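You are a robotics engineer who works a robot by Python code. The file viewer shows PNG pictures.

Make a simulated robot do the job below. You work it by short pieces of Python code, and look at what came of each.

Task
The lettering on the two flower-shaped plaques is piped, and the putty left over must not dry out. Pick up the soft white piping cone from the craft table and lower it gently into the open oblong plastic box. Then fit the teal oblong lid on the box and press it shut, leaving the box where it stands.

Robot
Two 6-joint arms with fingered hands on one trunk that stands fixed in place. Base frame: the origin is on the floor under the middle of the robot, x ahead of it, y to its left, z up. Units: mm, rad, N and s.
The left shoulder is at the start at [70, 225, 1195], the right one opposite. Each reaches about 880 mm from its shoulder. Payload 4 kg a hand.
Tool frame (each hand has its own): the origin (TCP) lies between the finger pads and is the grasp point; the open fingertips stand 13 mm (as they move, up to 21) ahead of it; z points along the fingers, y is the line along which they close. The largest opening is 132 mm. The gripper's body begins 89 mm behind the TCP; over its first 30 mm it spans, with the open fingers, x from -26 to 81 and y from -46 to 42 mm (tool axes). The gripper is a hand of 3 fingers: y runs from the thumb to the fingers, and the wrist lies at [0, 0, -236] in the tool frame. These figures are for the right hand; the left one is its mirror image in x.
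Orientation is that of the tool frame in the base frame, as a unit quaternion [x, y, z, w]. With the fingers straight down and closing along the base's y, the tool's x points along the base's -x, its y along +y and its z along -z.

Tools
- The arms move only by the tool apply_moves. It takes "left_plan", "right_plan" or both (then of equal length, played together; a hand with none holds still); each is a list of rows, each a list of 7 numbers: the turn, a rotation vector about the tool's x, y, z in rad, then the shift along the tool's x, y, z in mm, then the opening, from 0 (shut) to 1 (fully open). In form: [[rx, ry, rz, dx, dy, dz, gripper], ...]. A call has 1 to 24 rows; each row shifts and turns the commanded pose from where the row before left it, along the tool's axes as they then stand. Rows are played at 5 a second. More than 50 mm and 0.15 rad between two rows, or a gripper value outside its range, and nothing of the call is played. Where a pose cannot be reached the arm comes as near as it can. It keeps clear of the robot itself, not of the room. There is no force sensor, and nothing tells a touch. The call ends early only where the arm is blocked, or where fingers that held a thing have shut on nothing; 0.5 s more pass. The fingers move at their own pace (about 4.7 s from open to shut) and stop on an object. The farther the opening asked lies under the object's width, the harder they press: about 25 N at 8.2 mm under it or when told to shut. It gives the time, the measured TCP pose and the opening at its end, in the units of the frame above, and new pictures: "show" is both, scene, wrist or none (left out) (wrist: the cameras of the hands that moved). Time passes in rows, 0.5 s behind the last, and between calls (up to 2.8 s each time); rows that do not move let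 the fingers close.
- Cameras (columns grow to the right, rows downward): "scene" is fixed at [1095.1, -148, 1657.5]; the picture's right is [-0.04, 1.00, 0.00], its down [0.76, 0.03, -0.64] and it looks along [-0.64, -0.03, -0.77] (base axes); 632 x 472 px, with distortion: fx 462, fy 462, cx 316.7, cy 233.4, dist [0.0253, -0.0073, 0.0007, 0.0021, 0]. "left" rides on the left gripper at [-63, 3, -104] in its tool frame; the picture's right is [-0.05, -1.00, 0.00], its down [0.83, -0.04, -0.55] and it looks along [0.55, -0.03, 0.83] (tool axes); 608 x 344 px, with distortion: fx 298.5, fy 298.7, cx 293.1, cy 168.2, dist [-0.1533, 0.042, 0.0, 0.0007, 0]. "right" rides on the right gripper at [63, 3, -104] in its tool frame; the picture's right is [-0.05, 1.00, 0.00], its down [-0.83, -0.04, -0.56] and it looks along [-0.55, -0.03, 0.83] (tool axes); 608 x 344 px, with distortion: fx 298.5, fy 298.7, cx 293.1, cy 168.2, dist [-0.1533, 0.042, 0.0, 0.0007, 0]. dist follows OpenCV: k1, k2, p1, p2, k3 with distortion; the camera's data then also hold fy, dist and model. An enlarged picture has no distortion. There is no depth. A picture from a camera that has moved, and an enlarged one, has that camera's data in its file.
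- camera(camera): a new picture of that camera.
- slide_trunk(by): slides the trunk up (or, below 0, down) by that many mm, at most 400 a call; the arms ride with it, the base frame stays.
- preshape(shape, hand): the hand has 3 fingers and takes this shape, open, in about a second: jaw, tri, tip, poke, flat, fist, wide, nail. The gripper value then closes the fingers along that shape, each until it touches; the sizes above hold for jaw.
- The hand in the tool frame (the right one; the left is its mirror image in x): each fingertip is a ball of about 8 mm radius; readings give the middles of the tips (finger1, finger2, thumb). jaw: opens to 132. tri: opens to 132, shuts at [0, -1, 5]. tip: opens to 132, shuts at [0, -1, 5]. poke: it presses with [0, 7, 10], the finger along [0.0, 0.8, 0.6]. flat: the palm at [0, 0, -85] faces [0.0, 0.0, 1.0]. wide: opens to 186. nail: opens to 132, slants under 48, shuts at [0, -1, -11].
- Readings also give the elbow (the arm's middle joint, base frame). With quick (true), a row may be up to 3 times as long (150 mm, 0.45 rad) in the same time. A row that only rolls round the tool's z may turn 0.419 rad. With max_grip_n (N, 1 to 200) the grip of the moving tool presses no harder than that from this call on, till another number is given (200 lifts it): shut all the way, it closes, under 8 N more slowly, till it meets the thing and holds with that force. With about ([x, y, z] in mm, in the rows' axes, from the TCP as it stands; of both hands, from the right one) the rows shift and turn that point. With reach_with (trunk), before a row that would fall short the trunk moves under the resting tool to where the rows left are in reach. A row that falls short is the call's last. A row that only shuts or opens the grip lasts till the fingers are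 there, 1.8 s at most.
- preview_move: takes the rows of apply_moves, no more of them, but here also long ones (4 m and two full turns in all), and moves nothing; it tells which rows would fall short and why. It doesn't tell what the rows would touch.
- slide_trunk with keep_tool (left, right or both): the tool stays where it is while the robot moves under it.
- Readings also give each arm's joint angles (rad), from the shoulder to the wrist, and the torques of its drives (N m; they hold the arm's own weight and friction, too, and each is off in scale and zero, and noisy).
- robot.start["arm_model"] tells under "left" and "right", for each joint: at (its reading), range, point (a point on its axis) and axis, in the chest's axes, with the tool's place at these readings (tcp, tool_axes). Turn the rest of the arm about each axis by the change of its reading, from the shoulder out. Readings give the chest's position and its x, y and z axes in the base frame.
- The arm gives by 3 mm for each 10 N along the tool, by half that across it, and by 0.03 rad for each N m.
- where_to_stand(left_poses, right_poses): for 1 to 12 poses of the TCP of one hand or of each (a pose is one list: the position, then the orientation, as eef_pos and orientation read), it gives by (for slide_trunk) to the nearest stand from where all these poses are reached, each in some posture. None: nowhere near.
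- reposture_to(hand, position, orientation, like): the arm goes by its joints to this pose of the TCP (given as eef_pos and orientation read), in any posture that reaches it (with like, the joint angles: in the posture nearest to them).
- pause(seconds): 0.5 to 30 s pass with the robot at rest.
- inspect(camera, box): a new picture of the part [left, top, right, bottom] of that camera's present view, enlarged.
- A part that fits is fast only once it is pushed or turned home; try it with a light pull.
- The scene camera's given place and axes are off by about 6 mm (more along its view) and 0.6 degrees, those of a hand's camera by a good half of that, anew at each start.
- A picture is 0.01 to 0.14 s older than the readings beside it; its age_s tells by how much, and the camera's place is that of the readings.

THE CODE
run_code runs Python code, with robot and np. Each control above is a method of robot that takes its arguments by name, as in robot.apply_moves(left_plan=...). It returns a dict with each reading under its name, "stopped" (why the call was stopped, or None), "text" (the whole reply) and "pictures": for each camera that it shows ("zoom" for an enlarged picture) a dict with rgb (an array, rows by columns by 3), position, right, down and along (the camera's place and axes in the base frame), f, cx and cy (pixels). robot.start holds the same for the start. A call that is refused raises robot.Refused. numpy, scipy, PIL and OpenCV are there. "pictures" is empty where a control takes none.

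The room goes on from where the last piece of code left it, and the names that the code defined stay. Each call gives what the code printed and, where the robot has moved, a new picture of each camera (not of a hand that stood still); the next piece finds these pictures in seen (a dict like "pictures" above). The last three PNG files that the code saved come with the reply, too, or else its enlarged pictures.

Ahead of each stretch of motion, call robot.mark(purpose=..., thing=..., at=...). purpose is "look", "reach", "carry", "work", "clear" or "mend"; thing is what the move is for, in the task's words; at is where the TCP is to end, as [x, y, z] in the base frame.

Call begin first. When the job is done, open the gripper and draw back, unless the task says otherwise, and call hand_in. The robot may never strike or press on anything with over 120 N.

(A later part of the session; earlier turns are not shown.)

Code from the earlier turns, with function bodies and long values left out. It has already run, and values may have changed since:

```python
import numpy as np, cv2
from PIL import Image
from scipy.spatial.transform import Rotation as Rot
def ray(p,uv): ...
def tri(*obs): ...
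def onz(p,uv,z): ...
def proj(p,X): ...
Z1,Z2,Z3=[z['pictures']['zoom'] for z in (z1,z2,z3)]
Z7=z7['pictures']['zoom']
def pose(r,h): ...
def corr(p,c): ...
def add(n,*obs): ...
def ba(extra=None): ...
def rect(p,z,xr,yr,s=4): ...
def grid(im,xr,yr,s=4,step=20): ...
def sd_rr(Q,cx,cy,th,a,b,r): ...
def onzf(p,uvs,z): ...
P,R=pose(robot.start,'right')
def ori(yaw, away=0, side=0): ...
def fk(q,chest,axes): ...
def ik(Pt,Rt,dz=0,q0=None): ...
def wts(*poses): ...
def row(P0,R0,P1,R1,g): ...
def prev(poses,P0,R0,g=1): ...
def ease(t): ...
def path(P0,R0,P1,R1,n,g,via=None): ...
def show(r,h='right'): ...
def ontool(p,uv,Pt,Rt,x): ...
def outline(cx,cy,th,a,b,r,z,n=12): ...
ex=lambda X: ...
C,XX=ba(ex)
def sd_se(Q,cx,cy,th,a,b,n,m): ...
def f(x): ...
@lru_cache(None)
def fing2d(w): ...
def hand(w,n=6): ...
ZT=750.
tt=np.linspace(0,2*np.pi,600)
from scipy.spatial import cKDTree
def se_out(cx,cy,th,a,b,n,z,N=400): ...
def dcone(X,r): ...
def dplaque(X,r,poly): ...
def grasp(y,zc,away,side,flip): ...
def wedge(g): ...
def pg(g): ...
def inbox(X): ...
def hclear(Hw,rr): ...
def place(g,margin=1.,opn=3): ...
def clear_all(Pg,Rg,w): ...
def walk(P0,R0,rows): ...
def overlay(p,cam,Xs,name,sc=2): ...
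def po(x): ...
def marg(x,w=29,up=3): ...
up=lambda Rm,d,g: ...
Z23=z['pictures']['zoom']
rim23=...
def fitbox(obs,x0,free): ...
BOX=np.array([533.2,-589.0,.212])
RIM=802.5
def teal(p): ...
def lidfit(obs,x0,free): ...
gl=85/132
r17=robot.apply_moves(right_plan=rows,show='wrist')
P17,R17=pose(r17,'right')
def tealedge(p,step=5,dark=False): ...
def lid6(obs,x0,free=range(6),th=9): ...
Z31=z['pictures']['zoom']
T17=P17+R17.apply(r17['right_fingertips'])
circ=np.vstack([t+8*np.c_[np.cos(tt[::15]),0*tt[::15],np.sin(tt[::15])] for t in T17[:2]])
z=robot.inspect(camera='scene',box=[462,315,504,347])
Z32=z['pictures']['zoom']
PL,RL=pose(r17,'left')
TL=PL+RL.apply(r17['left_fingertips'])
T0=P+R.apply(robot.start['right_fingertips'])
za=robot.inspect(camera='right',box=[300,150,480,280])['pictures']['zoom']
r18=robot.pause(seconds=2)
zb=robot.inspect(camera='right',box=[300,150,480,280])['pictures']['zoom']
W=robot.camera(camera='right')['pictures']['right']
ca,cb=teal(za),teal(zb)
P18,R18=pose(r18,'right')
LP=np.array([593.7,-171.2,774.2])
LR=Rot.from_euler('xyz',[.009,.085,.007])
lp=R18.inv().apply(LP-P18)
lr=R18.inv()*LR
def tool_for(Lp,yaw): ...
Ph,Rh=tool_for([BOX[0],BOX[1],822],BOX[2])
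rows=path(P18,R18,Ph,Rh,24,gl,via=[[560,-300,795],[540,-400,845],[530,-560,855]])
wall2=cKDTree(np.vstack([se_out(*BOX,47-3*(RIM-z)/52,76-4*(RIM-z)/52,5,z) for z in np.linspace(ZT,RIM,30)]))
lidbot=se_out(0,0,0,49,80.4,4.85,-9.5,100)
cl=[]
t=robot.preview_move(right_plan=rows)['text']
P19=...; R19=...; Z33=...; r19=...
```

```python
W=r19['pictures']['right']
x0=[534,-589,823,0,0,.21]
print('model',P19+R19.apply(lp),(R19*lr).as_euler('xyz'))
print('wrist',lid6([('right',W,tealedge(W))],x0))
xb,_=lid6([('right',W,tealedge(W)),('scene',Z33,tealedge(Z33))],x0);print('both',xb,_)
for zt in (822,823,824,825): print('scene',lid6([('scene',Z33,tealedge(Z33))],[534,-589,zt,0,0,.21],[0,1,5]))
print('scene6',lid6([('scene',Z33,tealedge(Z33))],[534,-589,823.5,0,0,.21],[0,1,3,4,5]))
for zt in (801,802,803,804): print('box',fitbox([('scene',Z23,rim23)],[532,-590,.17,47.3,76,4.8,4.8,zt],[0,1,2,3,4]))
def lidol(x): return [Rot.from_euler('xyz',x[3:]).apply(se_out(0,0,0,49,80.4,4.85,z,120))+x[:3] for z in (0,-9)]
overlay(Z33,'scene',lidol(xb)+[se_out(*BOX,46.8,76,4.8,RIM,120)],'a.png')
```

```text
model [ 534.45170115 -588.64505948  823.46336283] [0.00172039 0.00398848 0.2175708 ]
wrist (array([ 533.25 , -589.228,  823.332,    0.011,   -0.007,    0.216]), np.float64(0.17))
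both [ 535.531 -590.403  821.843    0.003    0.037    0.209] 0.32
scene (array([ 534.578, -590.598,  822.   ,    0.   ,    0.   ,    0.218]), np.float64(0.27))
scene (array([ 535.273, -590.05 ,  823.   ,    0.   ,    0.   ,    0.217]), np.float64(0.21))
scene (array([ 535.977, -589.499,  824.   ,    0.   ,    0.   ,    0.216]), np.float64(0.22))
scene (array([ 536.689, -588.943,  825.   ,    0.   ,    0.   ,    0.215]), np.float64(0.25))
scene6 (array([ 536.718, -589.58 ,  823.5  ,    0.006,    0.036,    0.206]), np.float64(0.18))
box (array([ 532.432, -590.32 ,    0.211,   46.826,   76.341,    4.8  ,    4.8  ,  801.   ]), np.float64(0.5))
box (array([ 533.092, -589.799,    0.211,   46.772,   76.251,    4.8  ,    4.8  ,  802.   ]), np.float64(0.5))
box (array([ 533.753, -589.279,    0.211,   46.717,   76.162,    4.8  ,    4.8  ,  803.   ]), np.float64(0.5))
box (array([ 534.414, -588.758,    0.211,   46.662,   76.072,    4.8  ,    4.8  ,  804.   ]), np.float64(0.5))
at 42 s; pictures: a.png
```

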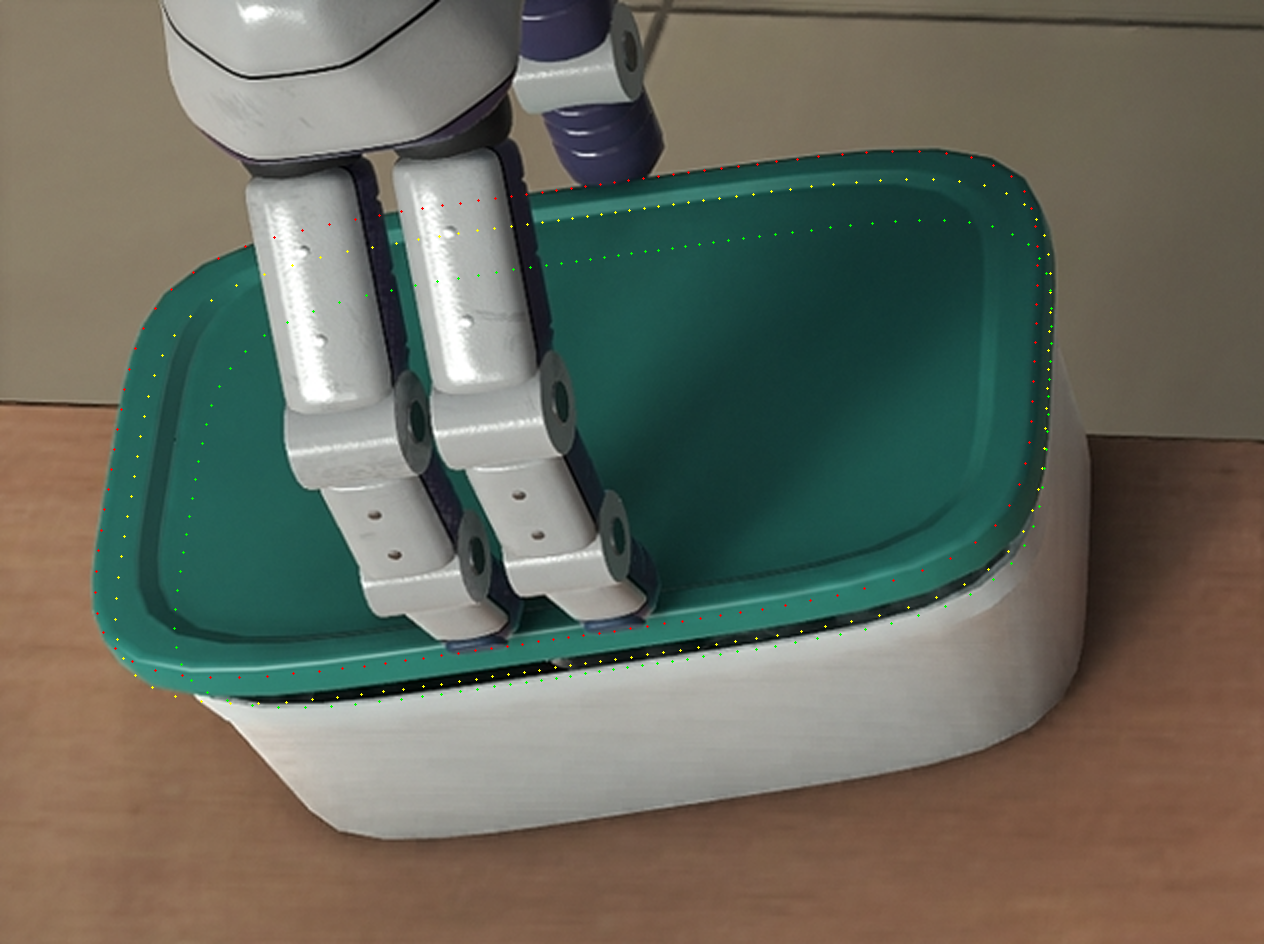

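```python
def teal(p):
    im=cv2.GaussianBlur(p['rgb'],(3,3),0).astype(int);s=im[...,1]-im[...,0]
    m=(s>0.5*np.median(s[s>25])).astype(np.uint8)
    m=cv2.morphologyEx(m,cv2.MORPH_CLOSE,np.ones((3,3),np.uint8))
    cs,_=cv2.findContours(m,cv2.RETR_EXTERNAL,cv2.CHAIN_APPROX_NONE)
    return max(cs,key=cv2.contourArea)[:,0].astype(float)
print('on table',lidfit([('scene',Z2,tealedge(Z2))],[590,-171,0,49,80,5,5,750,759],[0,1,2,3,4,5,6]))
print('now',lidfit([('scene',Z33,tealedge(Z33))],[534,-589,0.21,49,80,5,5,814.4,823.4],[0,1,2,3,4,5,6]))
print('now h',lidfit([('scene',Z33,tealedge(Z33))],[534,-589,0.21,49,80.3,4.8,4.9,814.4,823.4],[0,1,2,7]))
xb,_=lid6([('right',W,tealedge(W)),('scene',Z33,tealedge(Z33))],x0,th=8);print('both',xb,_)
overlay(Z33,'scene',lidol(xb)+[se_out(*BOX,46.8,76,4.8,RIM,120)],'a.png')
```

```text
on table (array([ 590.331, -170.957,    0.003,   48.648,   80.448,    4.608,    4.905,  750.   ,  759.   ]), np.float64(0.19))
now (array([ 535.766, -590.328,    0.212,   49.014,   79.775,    5.403,    4.684,  814.4  ,  823.4  ]), np.float64(0.24))
now h (array([ 535.81 , -590.256,    0.213,   49.   ,   80.3  ,    4.8  ,    4.9  ,  814.518,  823.4  ]), np.float64(0.34))
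both [ 535.139 -590.965  821.902    0.004    0.015    0.209] 0.19
at 42 s; pictures: a.png
```

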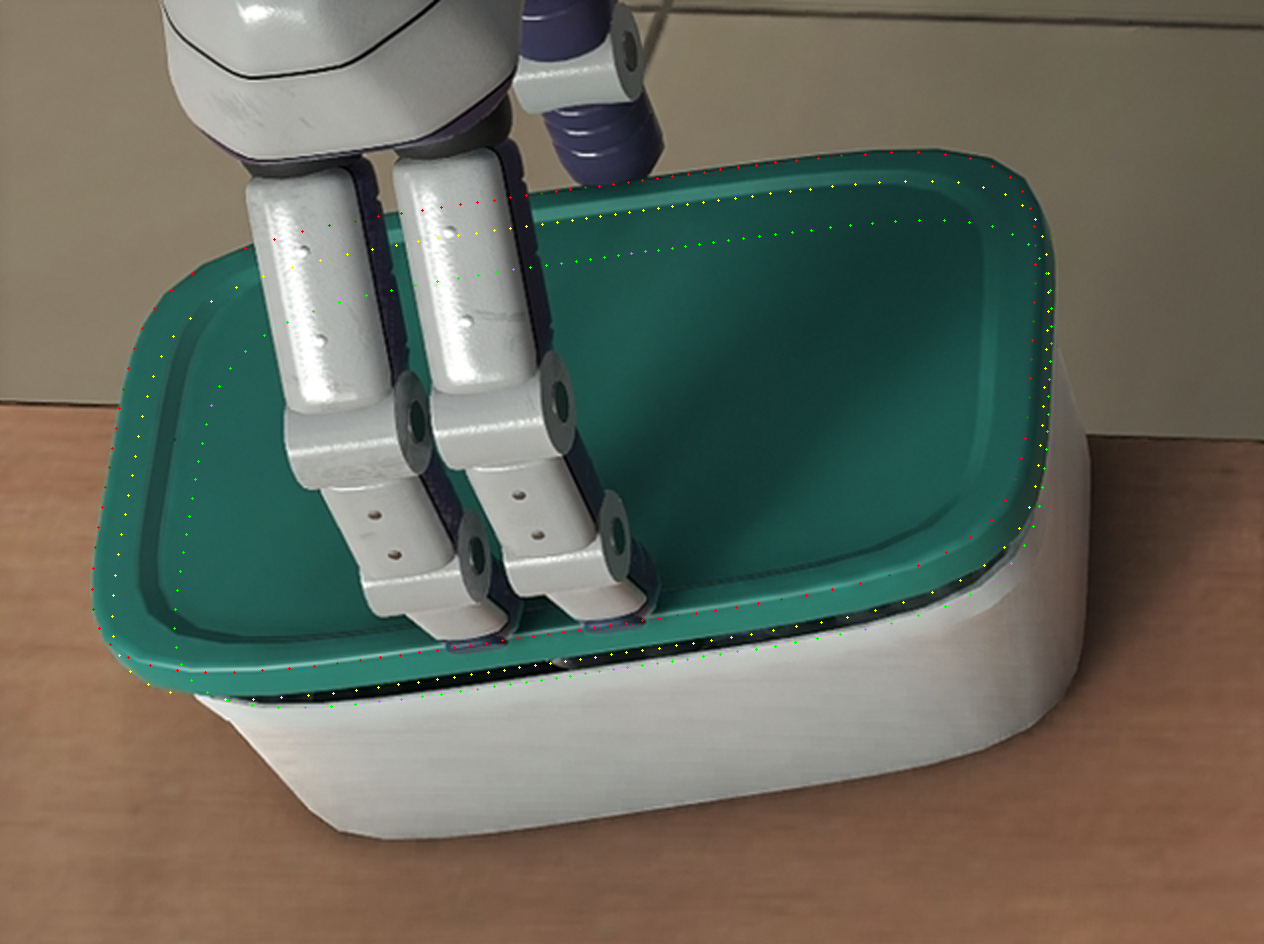

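```python
sil=np.array([(240,248),(195,270),(162,295),(140,330),(122,400),(104,500),(92,590),(96,625),(115,662),(150,686),(200,694),(280,693),(400,679),(600,652),(800,621),(900,601),(965,577),(1005,548),(1030,508),(1046,440),(1053,340),(1053,260),(1040,205),(1020,173),(990,156),(940,149),(860,152),(760,163),(680,173)])/2-.25
print(lidfit([('scene',Z33,sil)],[534,-589,0.21,49,80,5,5,814.4,823.4],[0,1,2,3,4,5,6]))
print(lidfit([('scene',Z33,sil)],[534,-589,0.21,48.7,80.3,4.7,4.9,814.4,823.4],[0,1,2,7]))
print(lid6([('scene',Z33,sil)],[534,-589,823,0,0,.21],[0,1,3,4,5],th=8))
xb,_=lid6([('right',W,tealedge(W)[::4]),('scene',Z33,sil)],x0,th=8);print('both',xb,_)
im=cv2.resize(Z33['rgb'],None,fx=2,fy=2,interpolation=cv2.INTER_CUBIC)
for u,v in tealedge(Z33)*2+.5: cv2.circle(im,(int(u),int(v)),1,(255,0,0),-1)
for u,v in sil*2+.5: cv2.circle(im,(int(u),int(v)),2,(255,255,0),-1)
for u,v in proj(corr(Z33,C['scene']),P19+R19.apply(r19['right_fingertips']))*2+.5: cv2.circle(im,(int(u),int(v)),41,(255,255,0),1)
Image.fromarray(im).save('a.png')
```

```text
(array([ 535.311, -589.794,    0.214,   49.042,   80.51 ,    5.486,    4.836,  814.4  ,  823.4  ]), np.float64(0.27))
(array([ 534.71 , -590.216,    0.214,   48.7  ,   80.3  ,    4.7  ,    4.9  ,  812.539,  823.4  ]), np.float64(0.63))
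(array([ 535.412, -589.612,  823.   ,   -0.01 ,    0.017,    0.22 ]), np.float64(0.23))
both [ 534.756 -589.915  822.316   -0.002    0.02     0.211] 0.43
at 42 s; pictures: a.png
```

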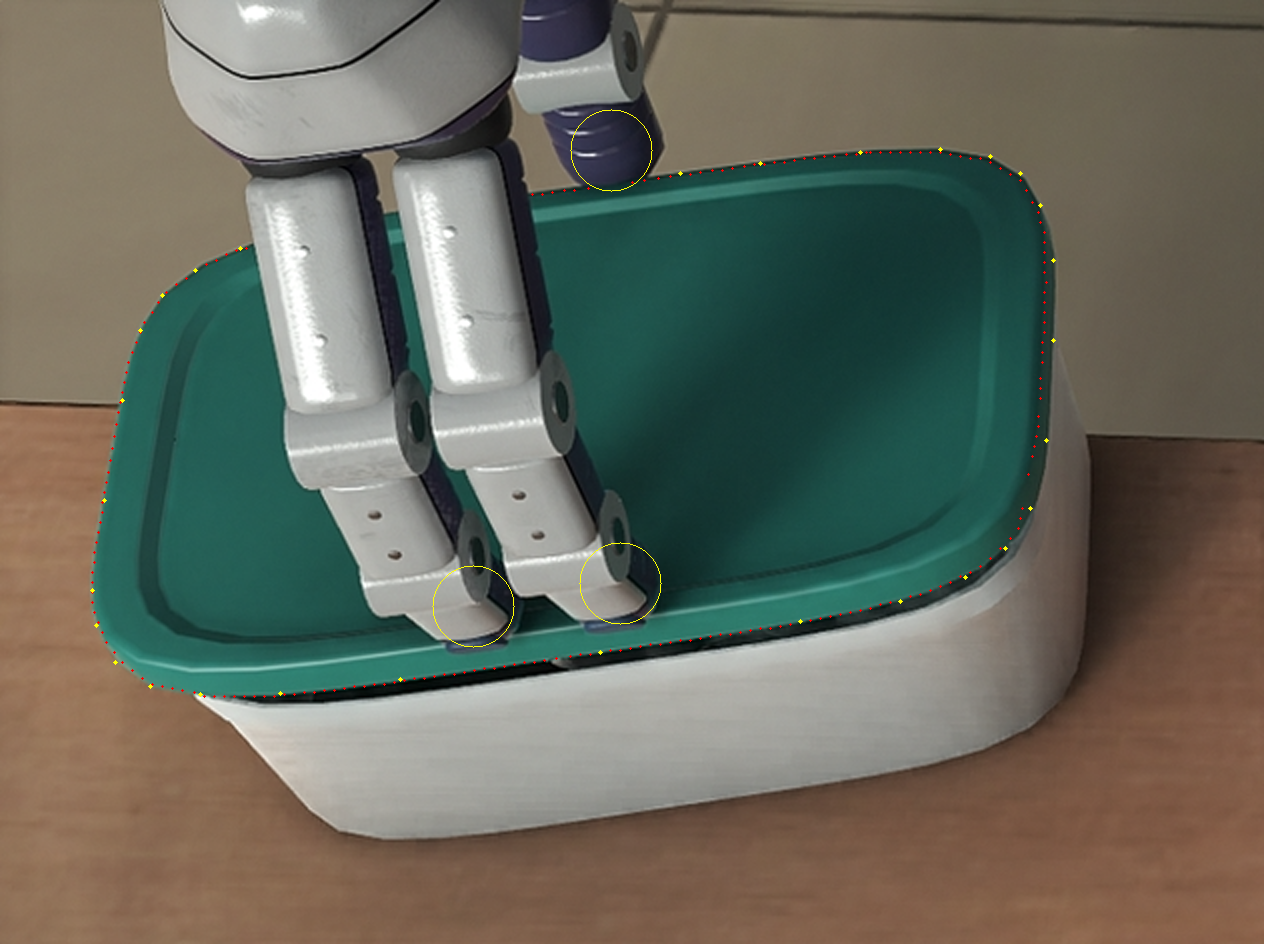

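```python
dR=Rot.from_rotvec([0,-.006,-.004])
Lc=P19+R19.apply(lp)+[-1.5,0,-11];Rn=dR*R19;Pn=Lc-Rn.apply(lp)
r20=robot.apply_moves(right_plan=path(P19,R19,Pn,Rn,4,gl),show='wrist');show(r20)
P20,R20=pose(r20,'right');print(P20+R20.apply(lp),(R20*lr).as_euler('xyz'))
def teal(p):
    im=cv2.GaussianBlur(p['rgb'],(3,3),0).astype(float);s=(im[...,1]-im[...,0])
    m=((s/(im[...,1]+25)>0.2)&(s>14)).astype(np.uint8)
    m=cv2.morphologyEx(m,cv2.MORPH_CLOSE,np.ones((3,3),np.uint8))
    cs,_=cv2.findContours(m,cv2.RETR_EXTERNAL,cv2.CHAIN_APPROX_NONE)
    return max(cs,key=cv2.contourArea)[:,0].astype(float)
def scenelid(zt,name='a.png'):
    Z=robot.inspect(camera='scene',box=[72,245,177,323])['pictures']['zoom']
    print('scene lid at z',zt,lid6([('scene',Z,tealedge(Z))],[534,-589,zt,0,0,.21],[0,1,5]))
    overlay(Z,'scene',[se_out(*BOX,46.8,76,4.8,RIM,120),se_out(*BOX,42.5,70.3,4.8,750,120)],name);return Z
print(lid6([('scene',Z33,tealedge(Z33))],[534,-589,823.4,0,0,.21],[0,1,5]))
Z34=scenelid((P20+R20.apply(lp))[2])
```

```text
stopped None t 43.2
  eef_pos [528.3, -589.8, 822.9]
  orientation [0.631, 0.775, 0.032, 0.029]
  gripper_width 89.9
  fingertips [[12.9, 52.8, 5.5], [-11.8, 52.8, 6.1], [-0.2, -51.4, 5.1]]
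  joint angles [2.573, 0.923, 0.0, 1.218, -0.745, -1.136, -0.518]
  joint torques [12.29, -7.85, 1.41, -4.44, -0.26, 0.16, 0.0]
  chest [19.4, -0.7, 1004.1]
[ 533.1558218  -588.70123236  813.40928326] [-0.00335971 -0.00539923  0.21175065]
(array([ 535.754, -589.816,  823.4  ,    0.   ,    0.   ,    0.213]), np.float64(0.21))
scene lid at z 813.4092832562945 (array([ 534.116, -588.965,  813.409,    0.   ,    0.   ,    0.203]), np.float64(0.27))
at 43 s; pictures: scene, right, a.png
```

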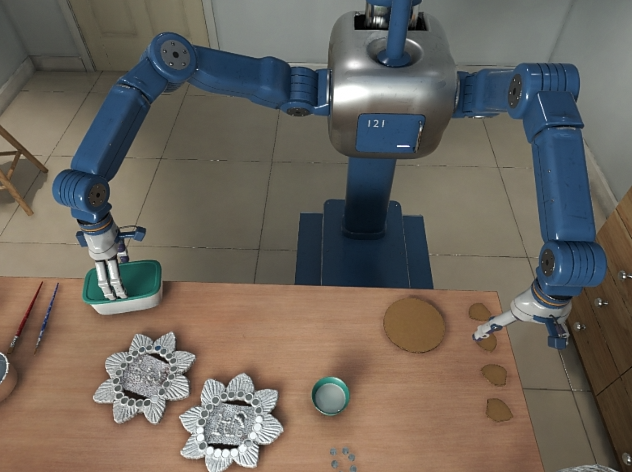

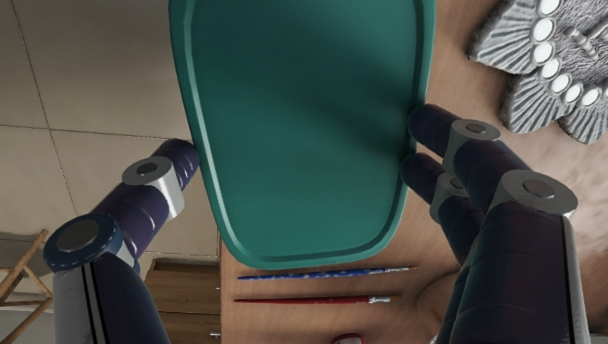

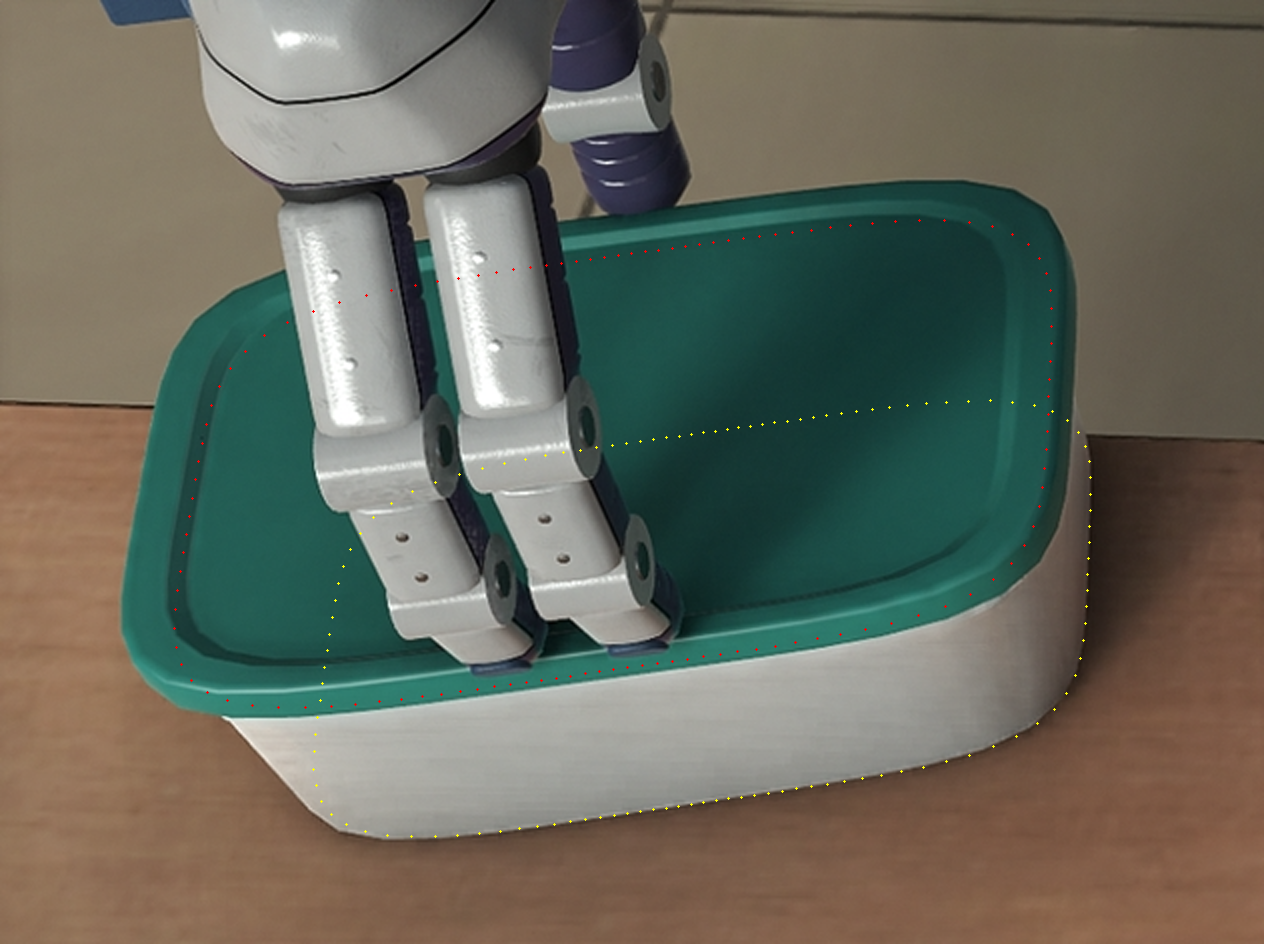

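```python
dR=Rot.from_rotvec([0.002,0,.004])
Lc=P20+R20.apply(lp)+[-.4,-.3,-8];Rn=dR*R20;Pn=Lc-Rn.apply(lp)
r21=robot.apply_moves(right_plan=path(P20,R20,Pn,Rn,5,gl),show='wrist');show(r21)
P21,R21=pose(r21,'right');print(P21+R21.apply(lp),(R21*lr).as_euler('xyz'))
W=r21['pictures']['right'];print('wrist',lid6([('right',W,tealedge(W))],[533,-589,806,0,0,.21]))
Wp=r20['pictures']['right'];print('wrist before',lid6([('right',Wp,tealedge(Wp))],[533,-589,813,0,0,.21]))
Z35=scenelid((P21+R21.apply(lp))[2])
```

```text
stopped None t 44.5
  eef_pos [526.7, -590.7, 816.4]
  orientation [0.631, 0.775, 0.033, 0.029]
  gripper_width 89.9
  fingertips [[12.9, 52.8, 5.5], [-11.8, 52.8, 6.1], [-0.2, -51.4, 5.1]]
  joint angles [2.559, 0.929, 0.0, 1.218, -0.745, -1.122, -0.524]
  joint torques [12.03, -8.94, 2.3, -3.58, -0.34, 0.03, -0.09]
  chest [19.2, -0.4, 1004.1]
[ 531.56772184 -589.58625607  806.91712815] [-0.00211044 -0.00695777  0.2118009 ]
wrist (array([ 532.156, -589.264,  806.345,    0.006,   -0.01 ,    0.214]), np.float64(0.13))
wrist before (array([ 531.996, -589.211,  813.2  ,    0.004,   -0.011,    0.213]), np.float64(0.18))
scene lid at z 806.9171281507357 (array([ 534.045, -589.742,  806.917,    0.   ,    0.   ,    0.212]), np.float64(0.24))
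at 44 s; pictures: scene, right, a.png
```

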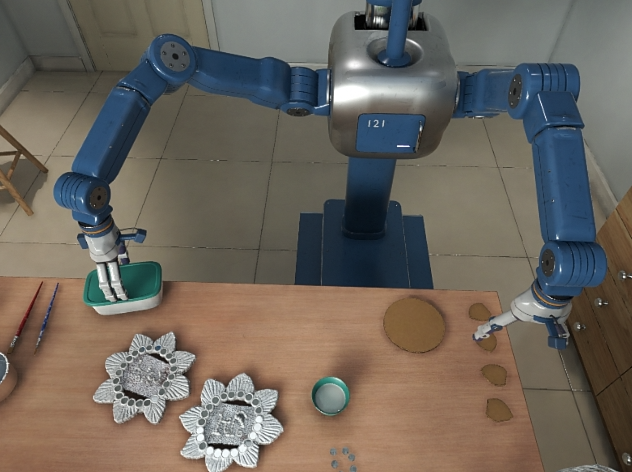

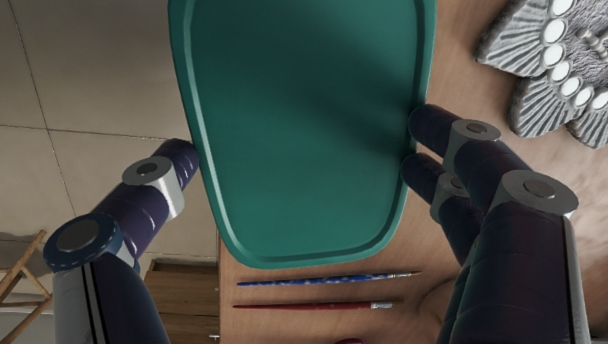

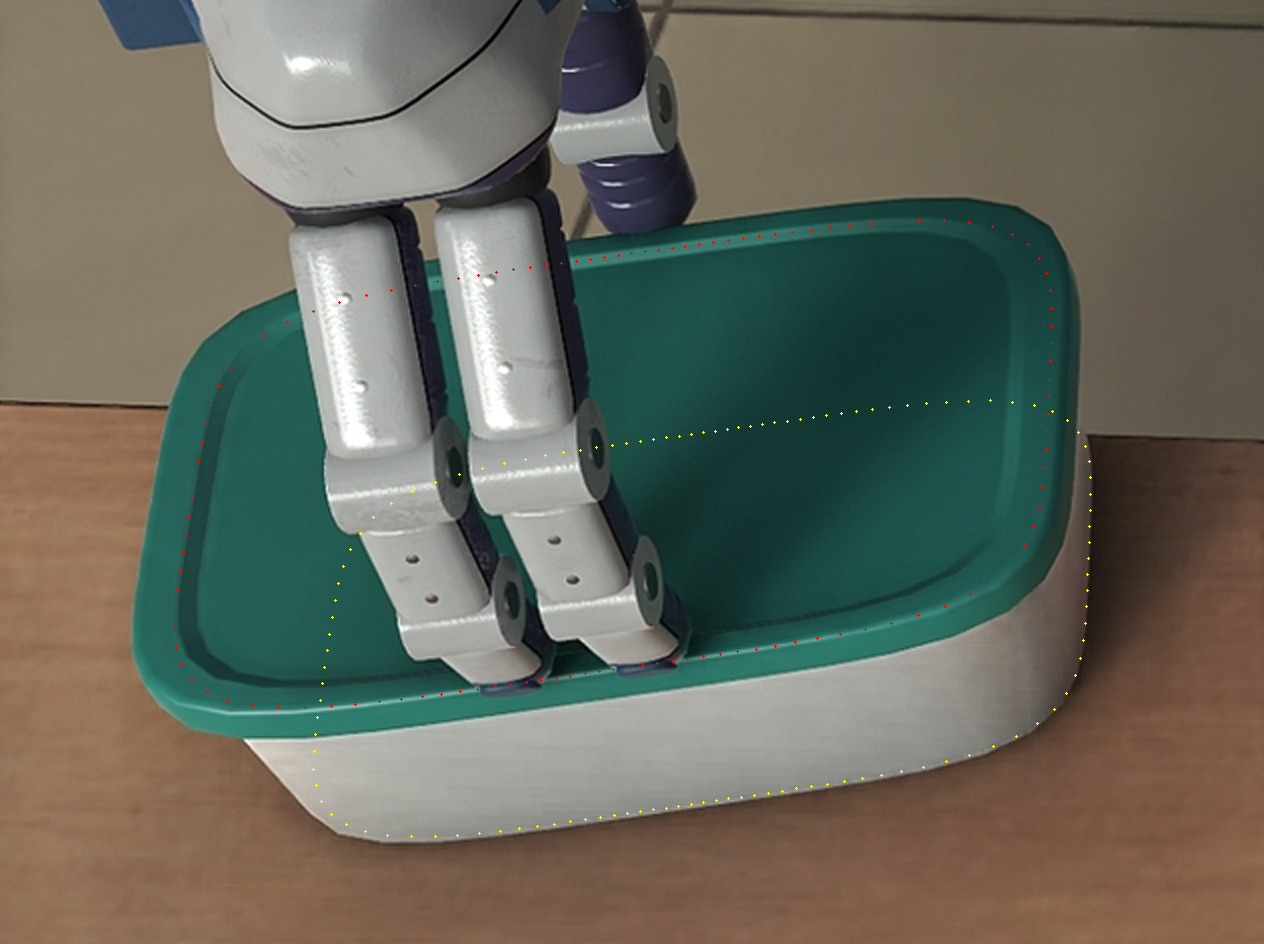

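```python
robot.mark(purpose='work',thing='teal oblong lid',at=[527,-590,812])
r22=robot.apply_moves(right_plan=[up(R21,[0,0,-1.2],gl)]*3,show='wrist');show(r22)
P22,R22=pose(r22,'right');print(P22+R22.apply(lp),(R22*lr).as_euler('xyz'))
W=r22['pictures']['right'];print('wrist',lid6([('right',W,tealedge(W))],[533,-589,806,0,0,.21]))
Z36=scenelid(806.9)
```

```text
stopped None t 45.3
  eef_pos [527.1, -590.3, 815.3]
  orientation [0.629, 0.776, 0.034, 0.031]
  gripper_width 89.9
  fingertips [[12.9, 52.8, 5.5], [-11.8, 52.8, 6.1], [-0.2, -51.4, 5.1]]
  joint angles [2.559, 0.932, 0.0, 1.222, -0.747, -1.114, -0.522]
  joint torques [9.45, -7.26, 2.62, -0.68, -0.63, -0.34, -0.18]
  chest [17.9, 0.7, 1005.9]
[ 532.00493359 -589.17625712  805.83750411] [-0.00418136 -0.01104586  0.21610616]
wrist (array([ 531.722, -590.906,  806.292,    0.01 ,   -0.002,    0.215]), np.float64(0.13))
scene lid at z 806.9 (array([ 534.582, -589.326,  806.9  ,    0.   ,    0.   ,    0.213]), np.float64(0.23))
at 45 s; pictures: scene, a.png
```

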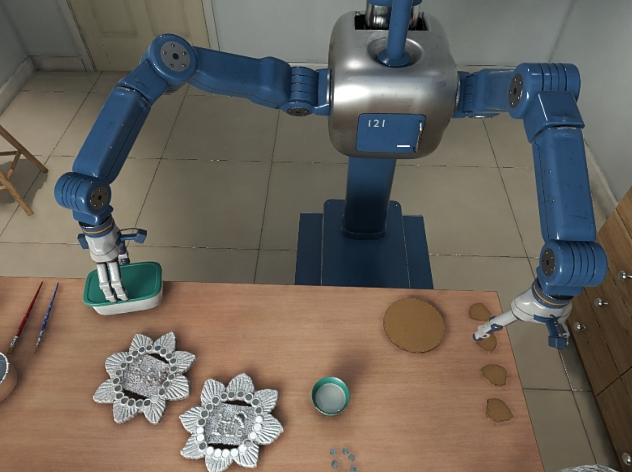

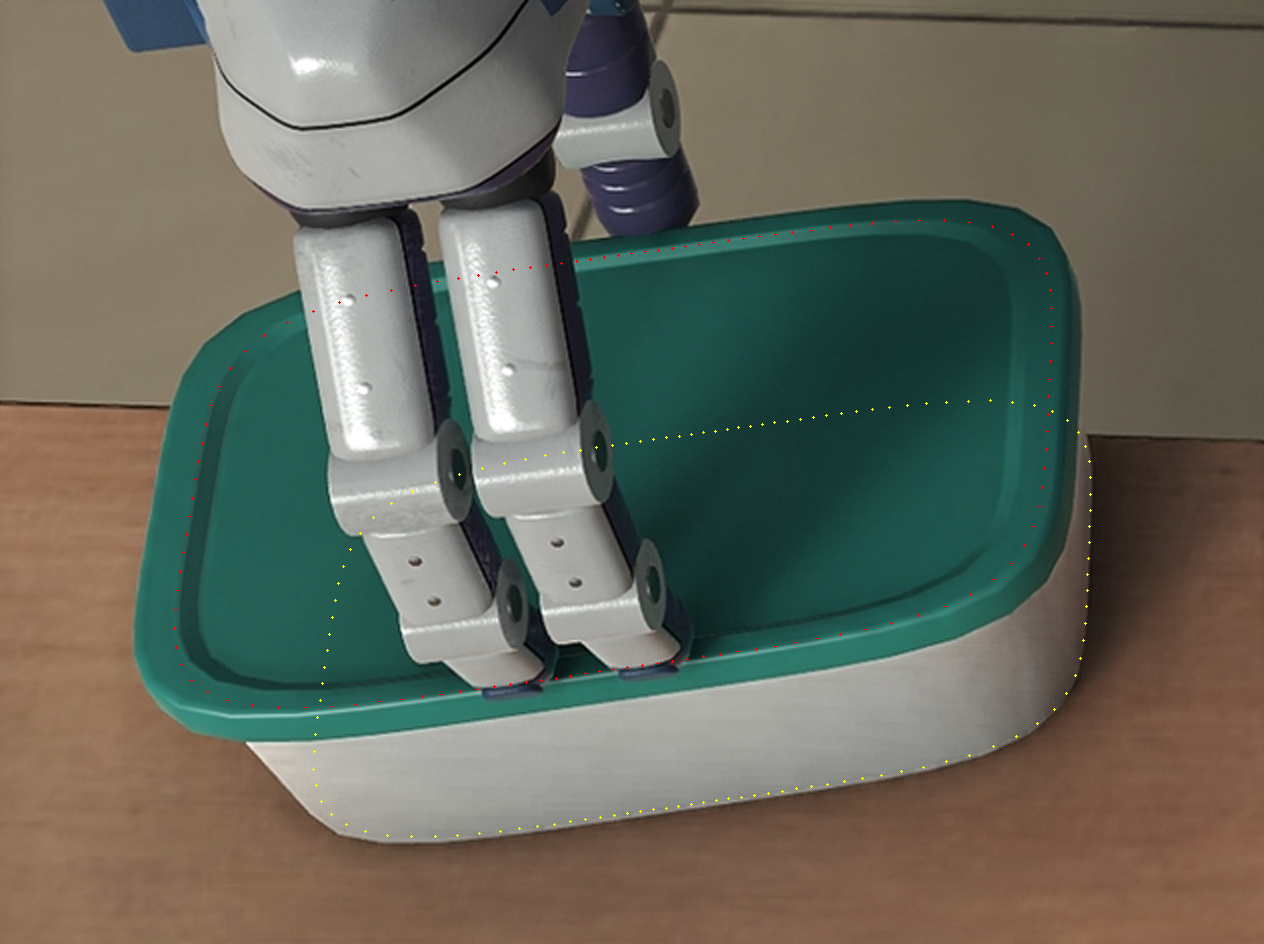

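```python
robot.mark(purpose='clear',thing='teal oblong lid',at=[533,-589,828])
Rpress=ori(180+np.degrees(.213))
rows=[up(R22,[0,0,2.5],gl),up(R22,[0,0,2.5],gl),[0,0,0,0,0,0,104/132]]
rows+=path(P22,R22,[532.8,-589.3,829],Rpress,4,104/132)
r23=robot.apply_moves(right_plan=rows,show='wrist');show(r23)
P23,R23=pose(r23,'right')
W=r23['pictures']['right'];print('wrist',lid6([('right',W,tealedge(W))],[533,-589,806,0,0,.21]))
Z37=scenelid(806.9)
```

```text
stopped None t 47.9
  eef_pos [532.7, -586.8, 830.4]
  orientation [0.627, 0.779, 0.0, -0.005]
  gripper_width 104.9
  fingertips [[12.4, 59.5, 5.1], [-11.9, 60.8, 5.7], [-0.4, -60.3, 4.8]]
  joint angles [2.45, 0.824, 0.0, 1.086, -0.63, -1.237, -0.586]
  joint torques [12.88, -6.87, 3.13, -5.61, -0.39, -0.14, 0.01]
  chest [19.7, -0.4, 1005.7]
wrist (array([ 532.667, -589.391,  805.789,    0.016,   -0.004,    0.214]), np.float64(0.13))
scene lid at z 806.9 (array([ 534.833, -589.549,  806.9  ,    0.   ,    0.   ,    0.213]), np.float64(0.22))
at 48 s; pictures: scene, right, a.png
```

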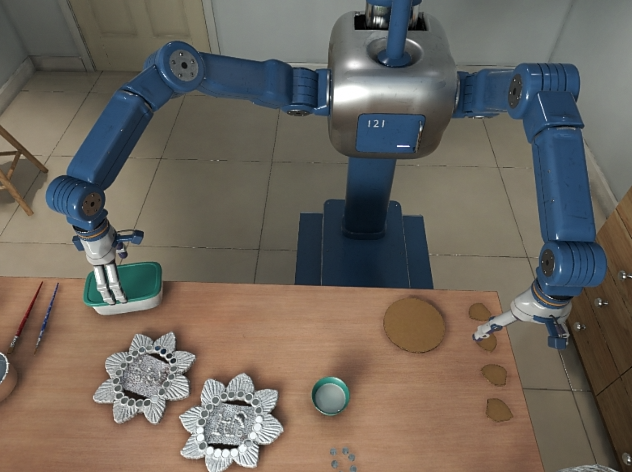

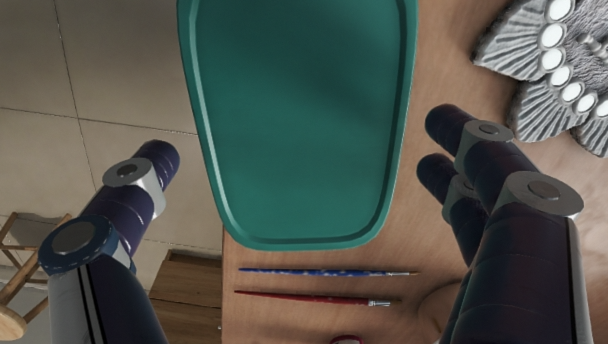

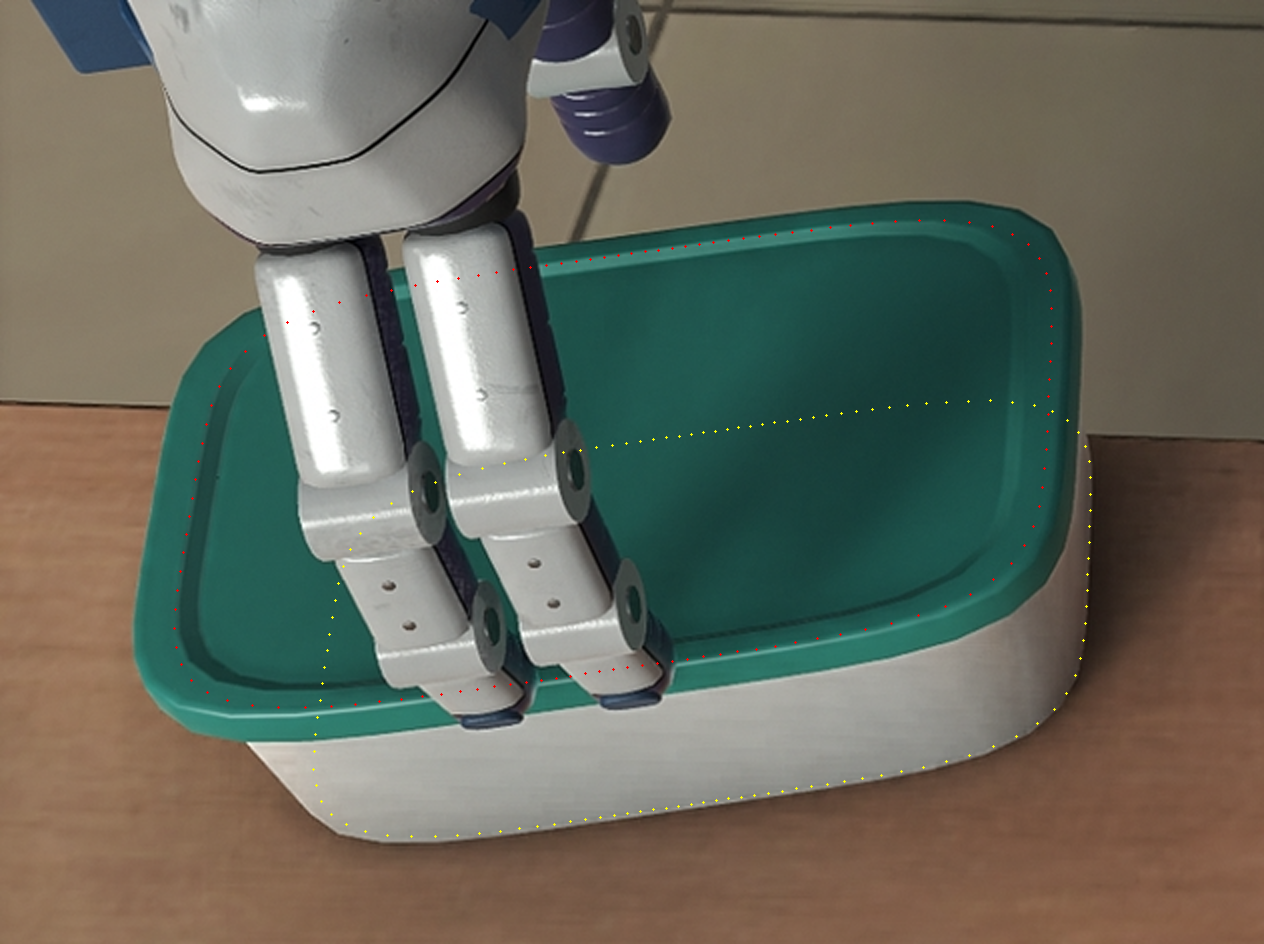

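```python
robot.mark(purpose='work',thing='teal oblong lid',at=[533,-589,812])
gp=38/132
rows=path(P23,R23,[532.5,-589.3,820],R23,12,gp)
r24=robot.apply_moves(right_plan=rows,max_grip_n=200);show(r24)
P24,R24=pose(r24,'right')
def force(r,r0):
    q=np.array(r['right_joint angles']);ch=np.array(r['chest position']);p0=fk(q,ch,r['chest axes'])[0]
    J=np.array([(fk(q+1e-4*np.eye(7)[i],ch,r['chest axes'])[0]-p0)/1e-4/1000 for i in range(7)])
    dt=np.array(r['right_joint torques'])-r0['right_joint torques'];k=[0,1,3,4,5]
    return np.linalg.lstsq(J[k],dt[k],rcond=None)[0].round(1)
rows=[up(R24,[0,0,-d],gp) for d in (2.5,2.5,2.5,2.5,2,2,2,1.5)]
r25=robot.apply_moves(right_plan=rows,show='wrist');show(r25);print('force',force(r25,r24))
W=r25['pictures']['right']
Z38=scenelid(806.9)
```

```text
stopped None t 51.6
  eef_pos [533.4, -591.4, 821.2]
  orientation [0.627, 0.779, 0.0, -0.004]
  gripper_width 37.5
  fingertips [[12.4, 25.9, 5.2], [-12.1, 26.7, 4.8], [0.1, -27.0, 3.8]]
  joint angles [2.429, 0.829, 0.0, 1.079, -0.621, -1.22, -0.597]
  joint torques [12.96, -7.02, 1.59, -4.39, -0.38, 0.04, 0.08]
  chest [19.6, 0.0, 1005.7]
stopped None t 53.7
  eef_pos [532.2, -591.8, 819.0]
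  orientation [0.627, 0.779, 0.001, 0.003]
  gripper_width 38.1
  fingertips [[12.4, 25.9, 5.2], [-12.1, 26.3, 5.2], [-0.3, -27.9, 3.8]]
  joint angles [2.417, 0.831, 0.0, 1.079, -0.62, -1.201, -0.599]
  joint torques [0.41, 2.93, 1.96, 2.58, -0.68, -0.2, 0.06]
  chest [15.9, 2.2, 1005.0]
force [ -3.4  -2.8 -28.1]
scene lid at z 806.9 (array([ 535.327, -588.538,  806.9  ,    0.   ,    0.   ,    0.208]), np.float64(0.28))
at 54 s; pictures: scene, right, a.png
```

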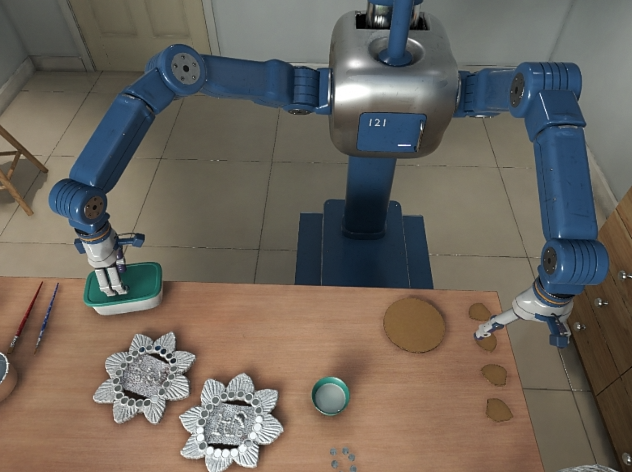

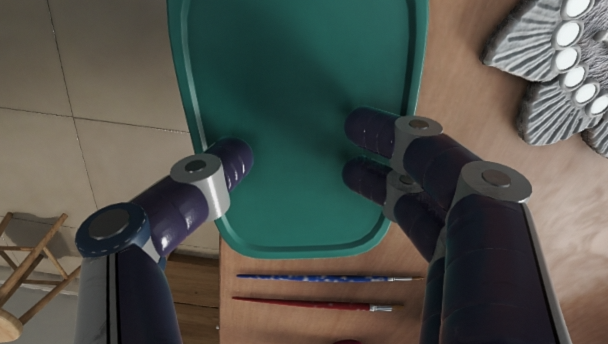

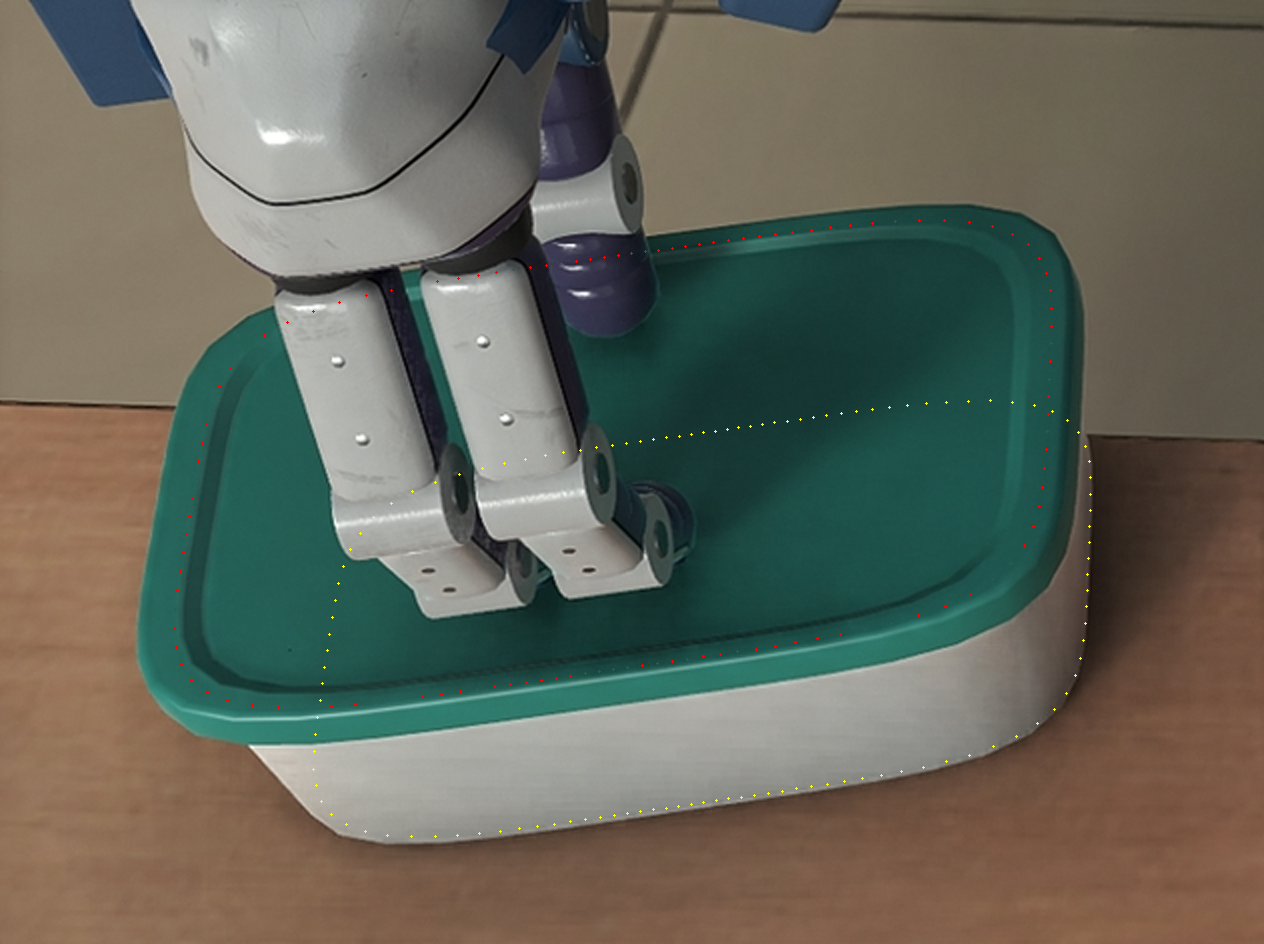

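```python
r26=robot.apply_moves(right_plan=[up(R24,[0,0,-2],gp)]*4,show='wrist');show(r26);print('force',force(r26,r24))
Z39=scenelid(806.9)
for r in (r23,r25,r26):
    W=r['pictures']['right'];print('wrist',lid6([('right',W,tealedge(W))],[533,-589,806,0,0,.21]))
def shift(A,B,box):
    l,t,r,b=box;g=lambda Z:cv2.GaussianBlur(Z['rgb'][...,0].astype(np.float32),(5,5),0)
    w=np.array([[1,0,l],[0,1,t]],np.float32)
    _,w=cv2.findTransformECC(g(A)[t:b,l:r],g(B),w,cv2.MOTION_TRANSLATION,(3,100,1e-6));return (w[:,2]-[l,t]).round(1)
bxs=[(60,300,115,375),(470,90,550,160),(75,155,115,200),(150,395,230,435)]
for Z in (Z34,Z35,Z36,Z38,Z39):
    try: print([shift(Z37,Z,b) for b in bxs])
    except Exception as e: print('x')
```

```text
stopped None t 54.9
  eef_pos [532.0, -591.6, 818.8]
  orientation [0.627, 0.779, 0.001, 0.005]
  gripper_width 38.8
  fingertips [[12.2, 26.6, 5.2], [-11.3, 26.8, 4.6], [-0.3, -27.9, 3.8]]
  joint angles [2.405, 0.829, 0.0, 1.07, -0.613, -1.196, -0.604]
  joint torques [-6.33, 3.38, 2.12, 6.86, 0.23, -0.07, 0.19]
  chest [14.9, 5.1, 1006.2]
force [  2.8   2.4 -43.2]
scene lid at z 806.9 (array([ 535.285, -588.474,  806.9  ,    0.   ,    0.   ,    0.206]), np.float64(0.31))
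wrist (array([ 532.667, -589.391,  805.789,    0.016,   -0.004,    0.214]), np.float64(0.13))
wrist (array([ 532.204, -590.456,  805.132,    0.007,   -0.005,    0.209]), np.float64(0.16))
wrist (array([ 531.45 , -589.415,  805.325,    0.007,   -0.007,    0.21 ]), np.float64(0.17))
[array([ -6.1, -12.1]), array([ -2.7, -10.2]), array([ -5.1, -11.7]), array([-0.6, -2.1])]
[array([-0.5, -1.5]), array([-0.9, -1.5]), array([-0.5, -1.4]), array([-0. , -0.1])]
[array([ 0.2, -0. ]), array([-0.4, -0.6]), array([ 0. , -0.3]), array([0.1, 0.2])]
[array([1.9, 1.5]), array([1.2, 1.8]), array([2.3, 1.1]), array([0.4, 0.4])]
[array([2.2, 1.2]), array([1.7, 2.2]), array([2.7, 1.1]), array([0.6, 0.4])]
at 55 s; pictures: scene, a.png
```

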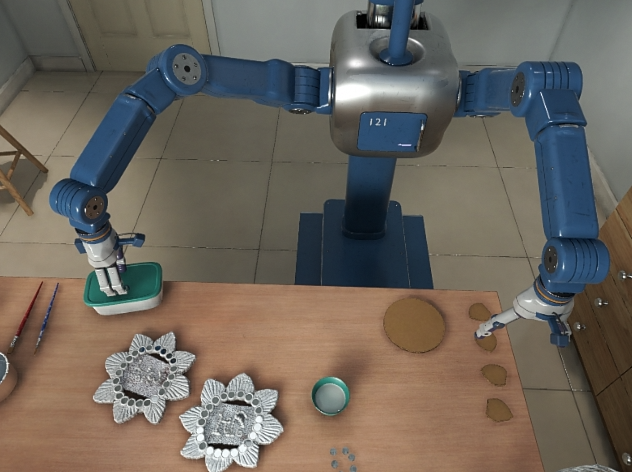

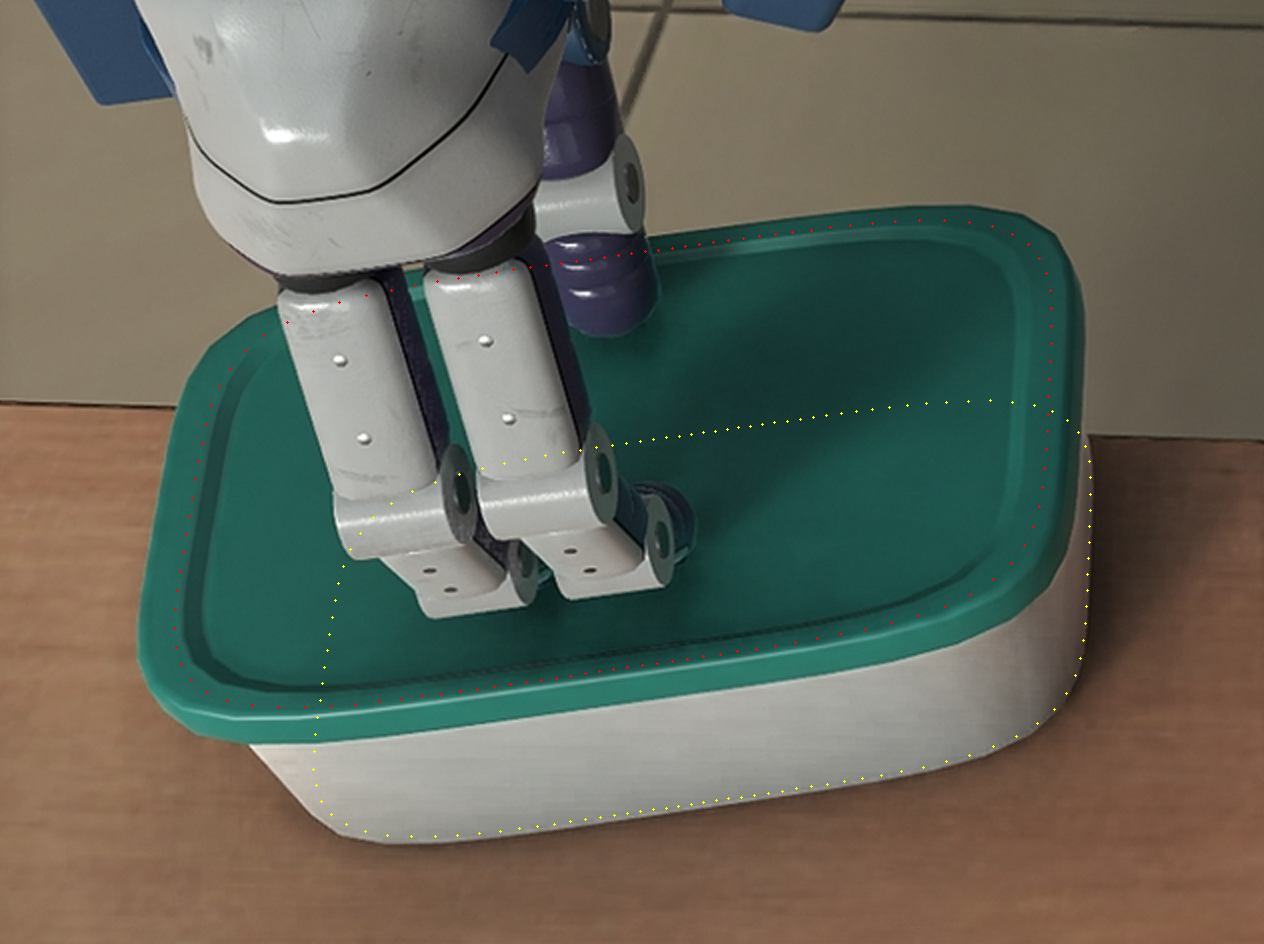

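```python
robot.mark(purpose='reach',thing='teal oblong lid',at=[533,-589,806])
rows=[up(R24,[0,0,d],gp) for d in (4,6,6,5,3)]+[up(R24,[0,0,d],114/132) for d in (3,3,2,1,1)]+[[0,0,0,0,0,0,114/132]]
r27=robot.apply_moves(right_plan=rows,show='wrist');show(r27)
P27,R27=pose(r27,'right')
W=r27['pictures']['right'];print('wrist',lid6([('right',W,tealedge(W))],[533,-589,806,0,0,.21]))
Z40=scenelid(806.9);print([shift(Z37,Z40,b) for b in bxs])
```

```text
stopped None t 57.3
  eef_pos [532.8, -591.8, 827.7]
  orientation [0.627, 0.779, 0.0, -0.005]
  gripper_width 115.6
  fingertips [[11.8, 65.3, 5.5], [-12.0, 65.8, 5.5], [-0.1, -66.1, 3.6]]
  joint angles [2.44, 0.826, 0.0, 1.072, -0.623, -1.239, -0.599]
  joint torques [13.22, -6.69, 2.27, -4.33, -0.39, -0.18, -0.27]
  chest [18.9, -0.3, 1005.6]
wrist (array([ 554.177, -584.192,  795.907,    3.164,   -0.007,    0.205]), np.float64(0.12))
scene lid at z 806.9 (array([ 557.671, -583.426,  806.9  ,    0.   ,    0.   ,    0.202]), np.float64(0.25))
Traceback (most recent call last):
  File "code55", line 6, in <module>
    Z40=scenelid(806.9);print([shift(Z37,Z40,b) for b in bxs])
                               ~~~~~^^^^^^^^^^^
  File "code54", line 8, in shift
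    _,w=cv2.findTransformECC(g(A)[t:b,l:r],g(B),w,cv2.MOTION_TRANSLATION,(3,100,1e-6));return (w[:,2]-[l,t]).round(1)
        ~~~~~~~~~~~~~~~~~~~~^^^^^^^^^^^^^^^^^^^^^^^^^^^^^^^^^^^^^^^^^^^^^^^^^^^^^^^^^^
cv2.error: OpenCV(4.12.0) /io/opencv/modules/video/src/ecc.cpp:589: error: (-7:Iterations do not converge) The algorithm stopped before its convergence. The correlation is going to be minimized. Images may be uncorrelated or non-overlapped in function 'findTransformECC'
at 57 s; pictures: scene, right, left, a.png
```

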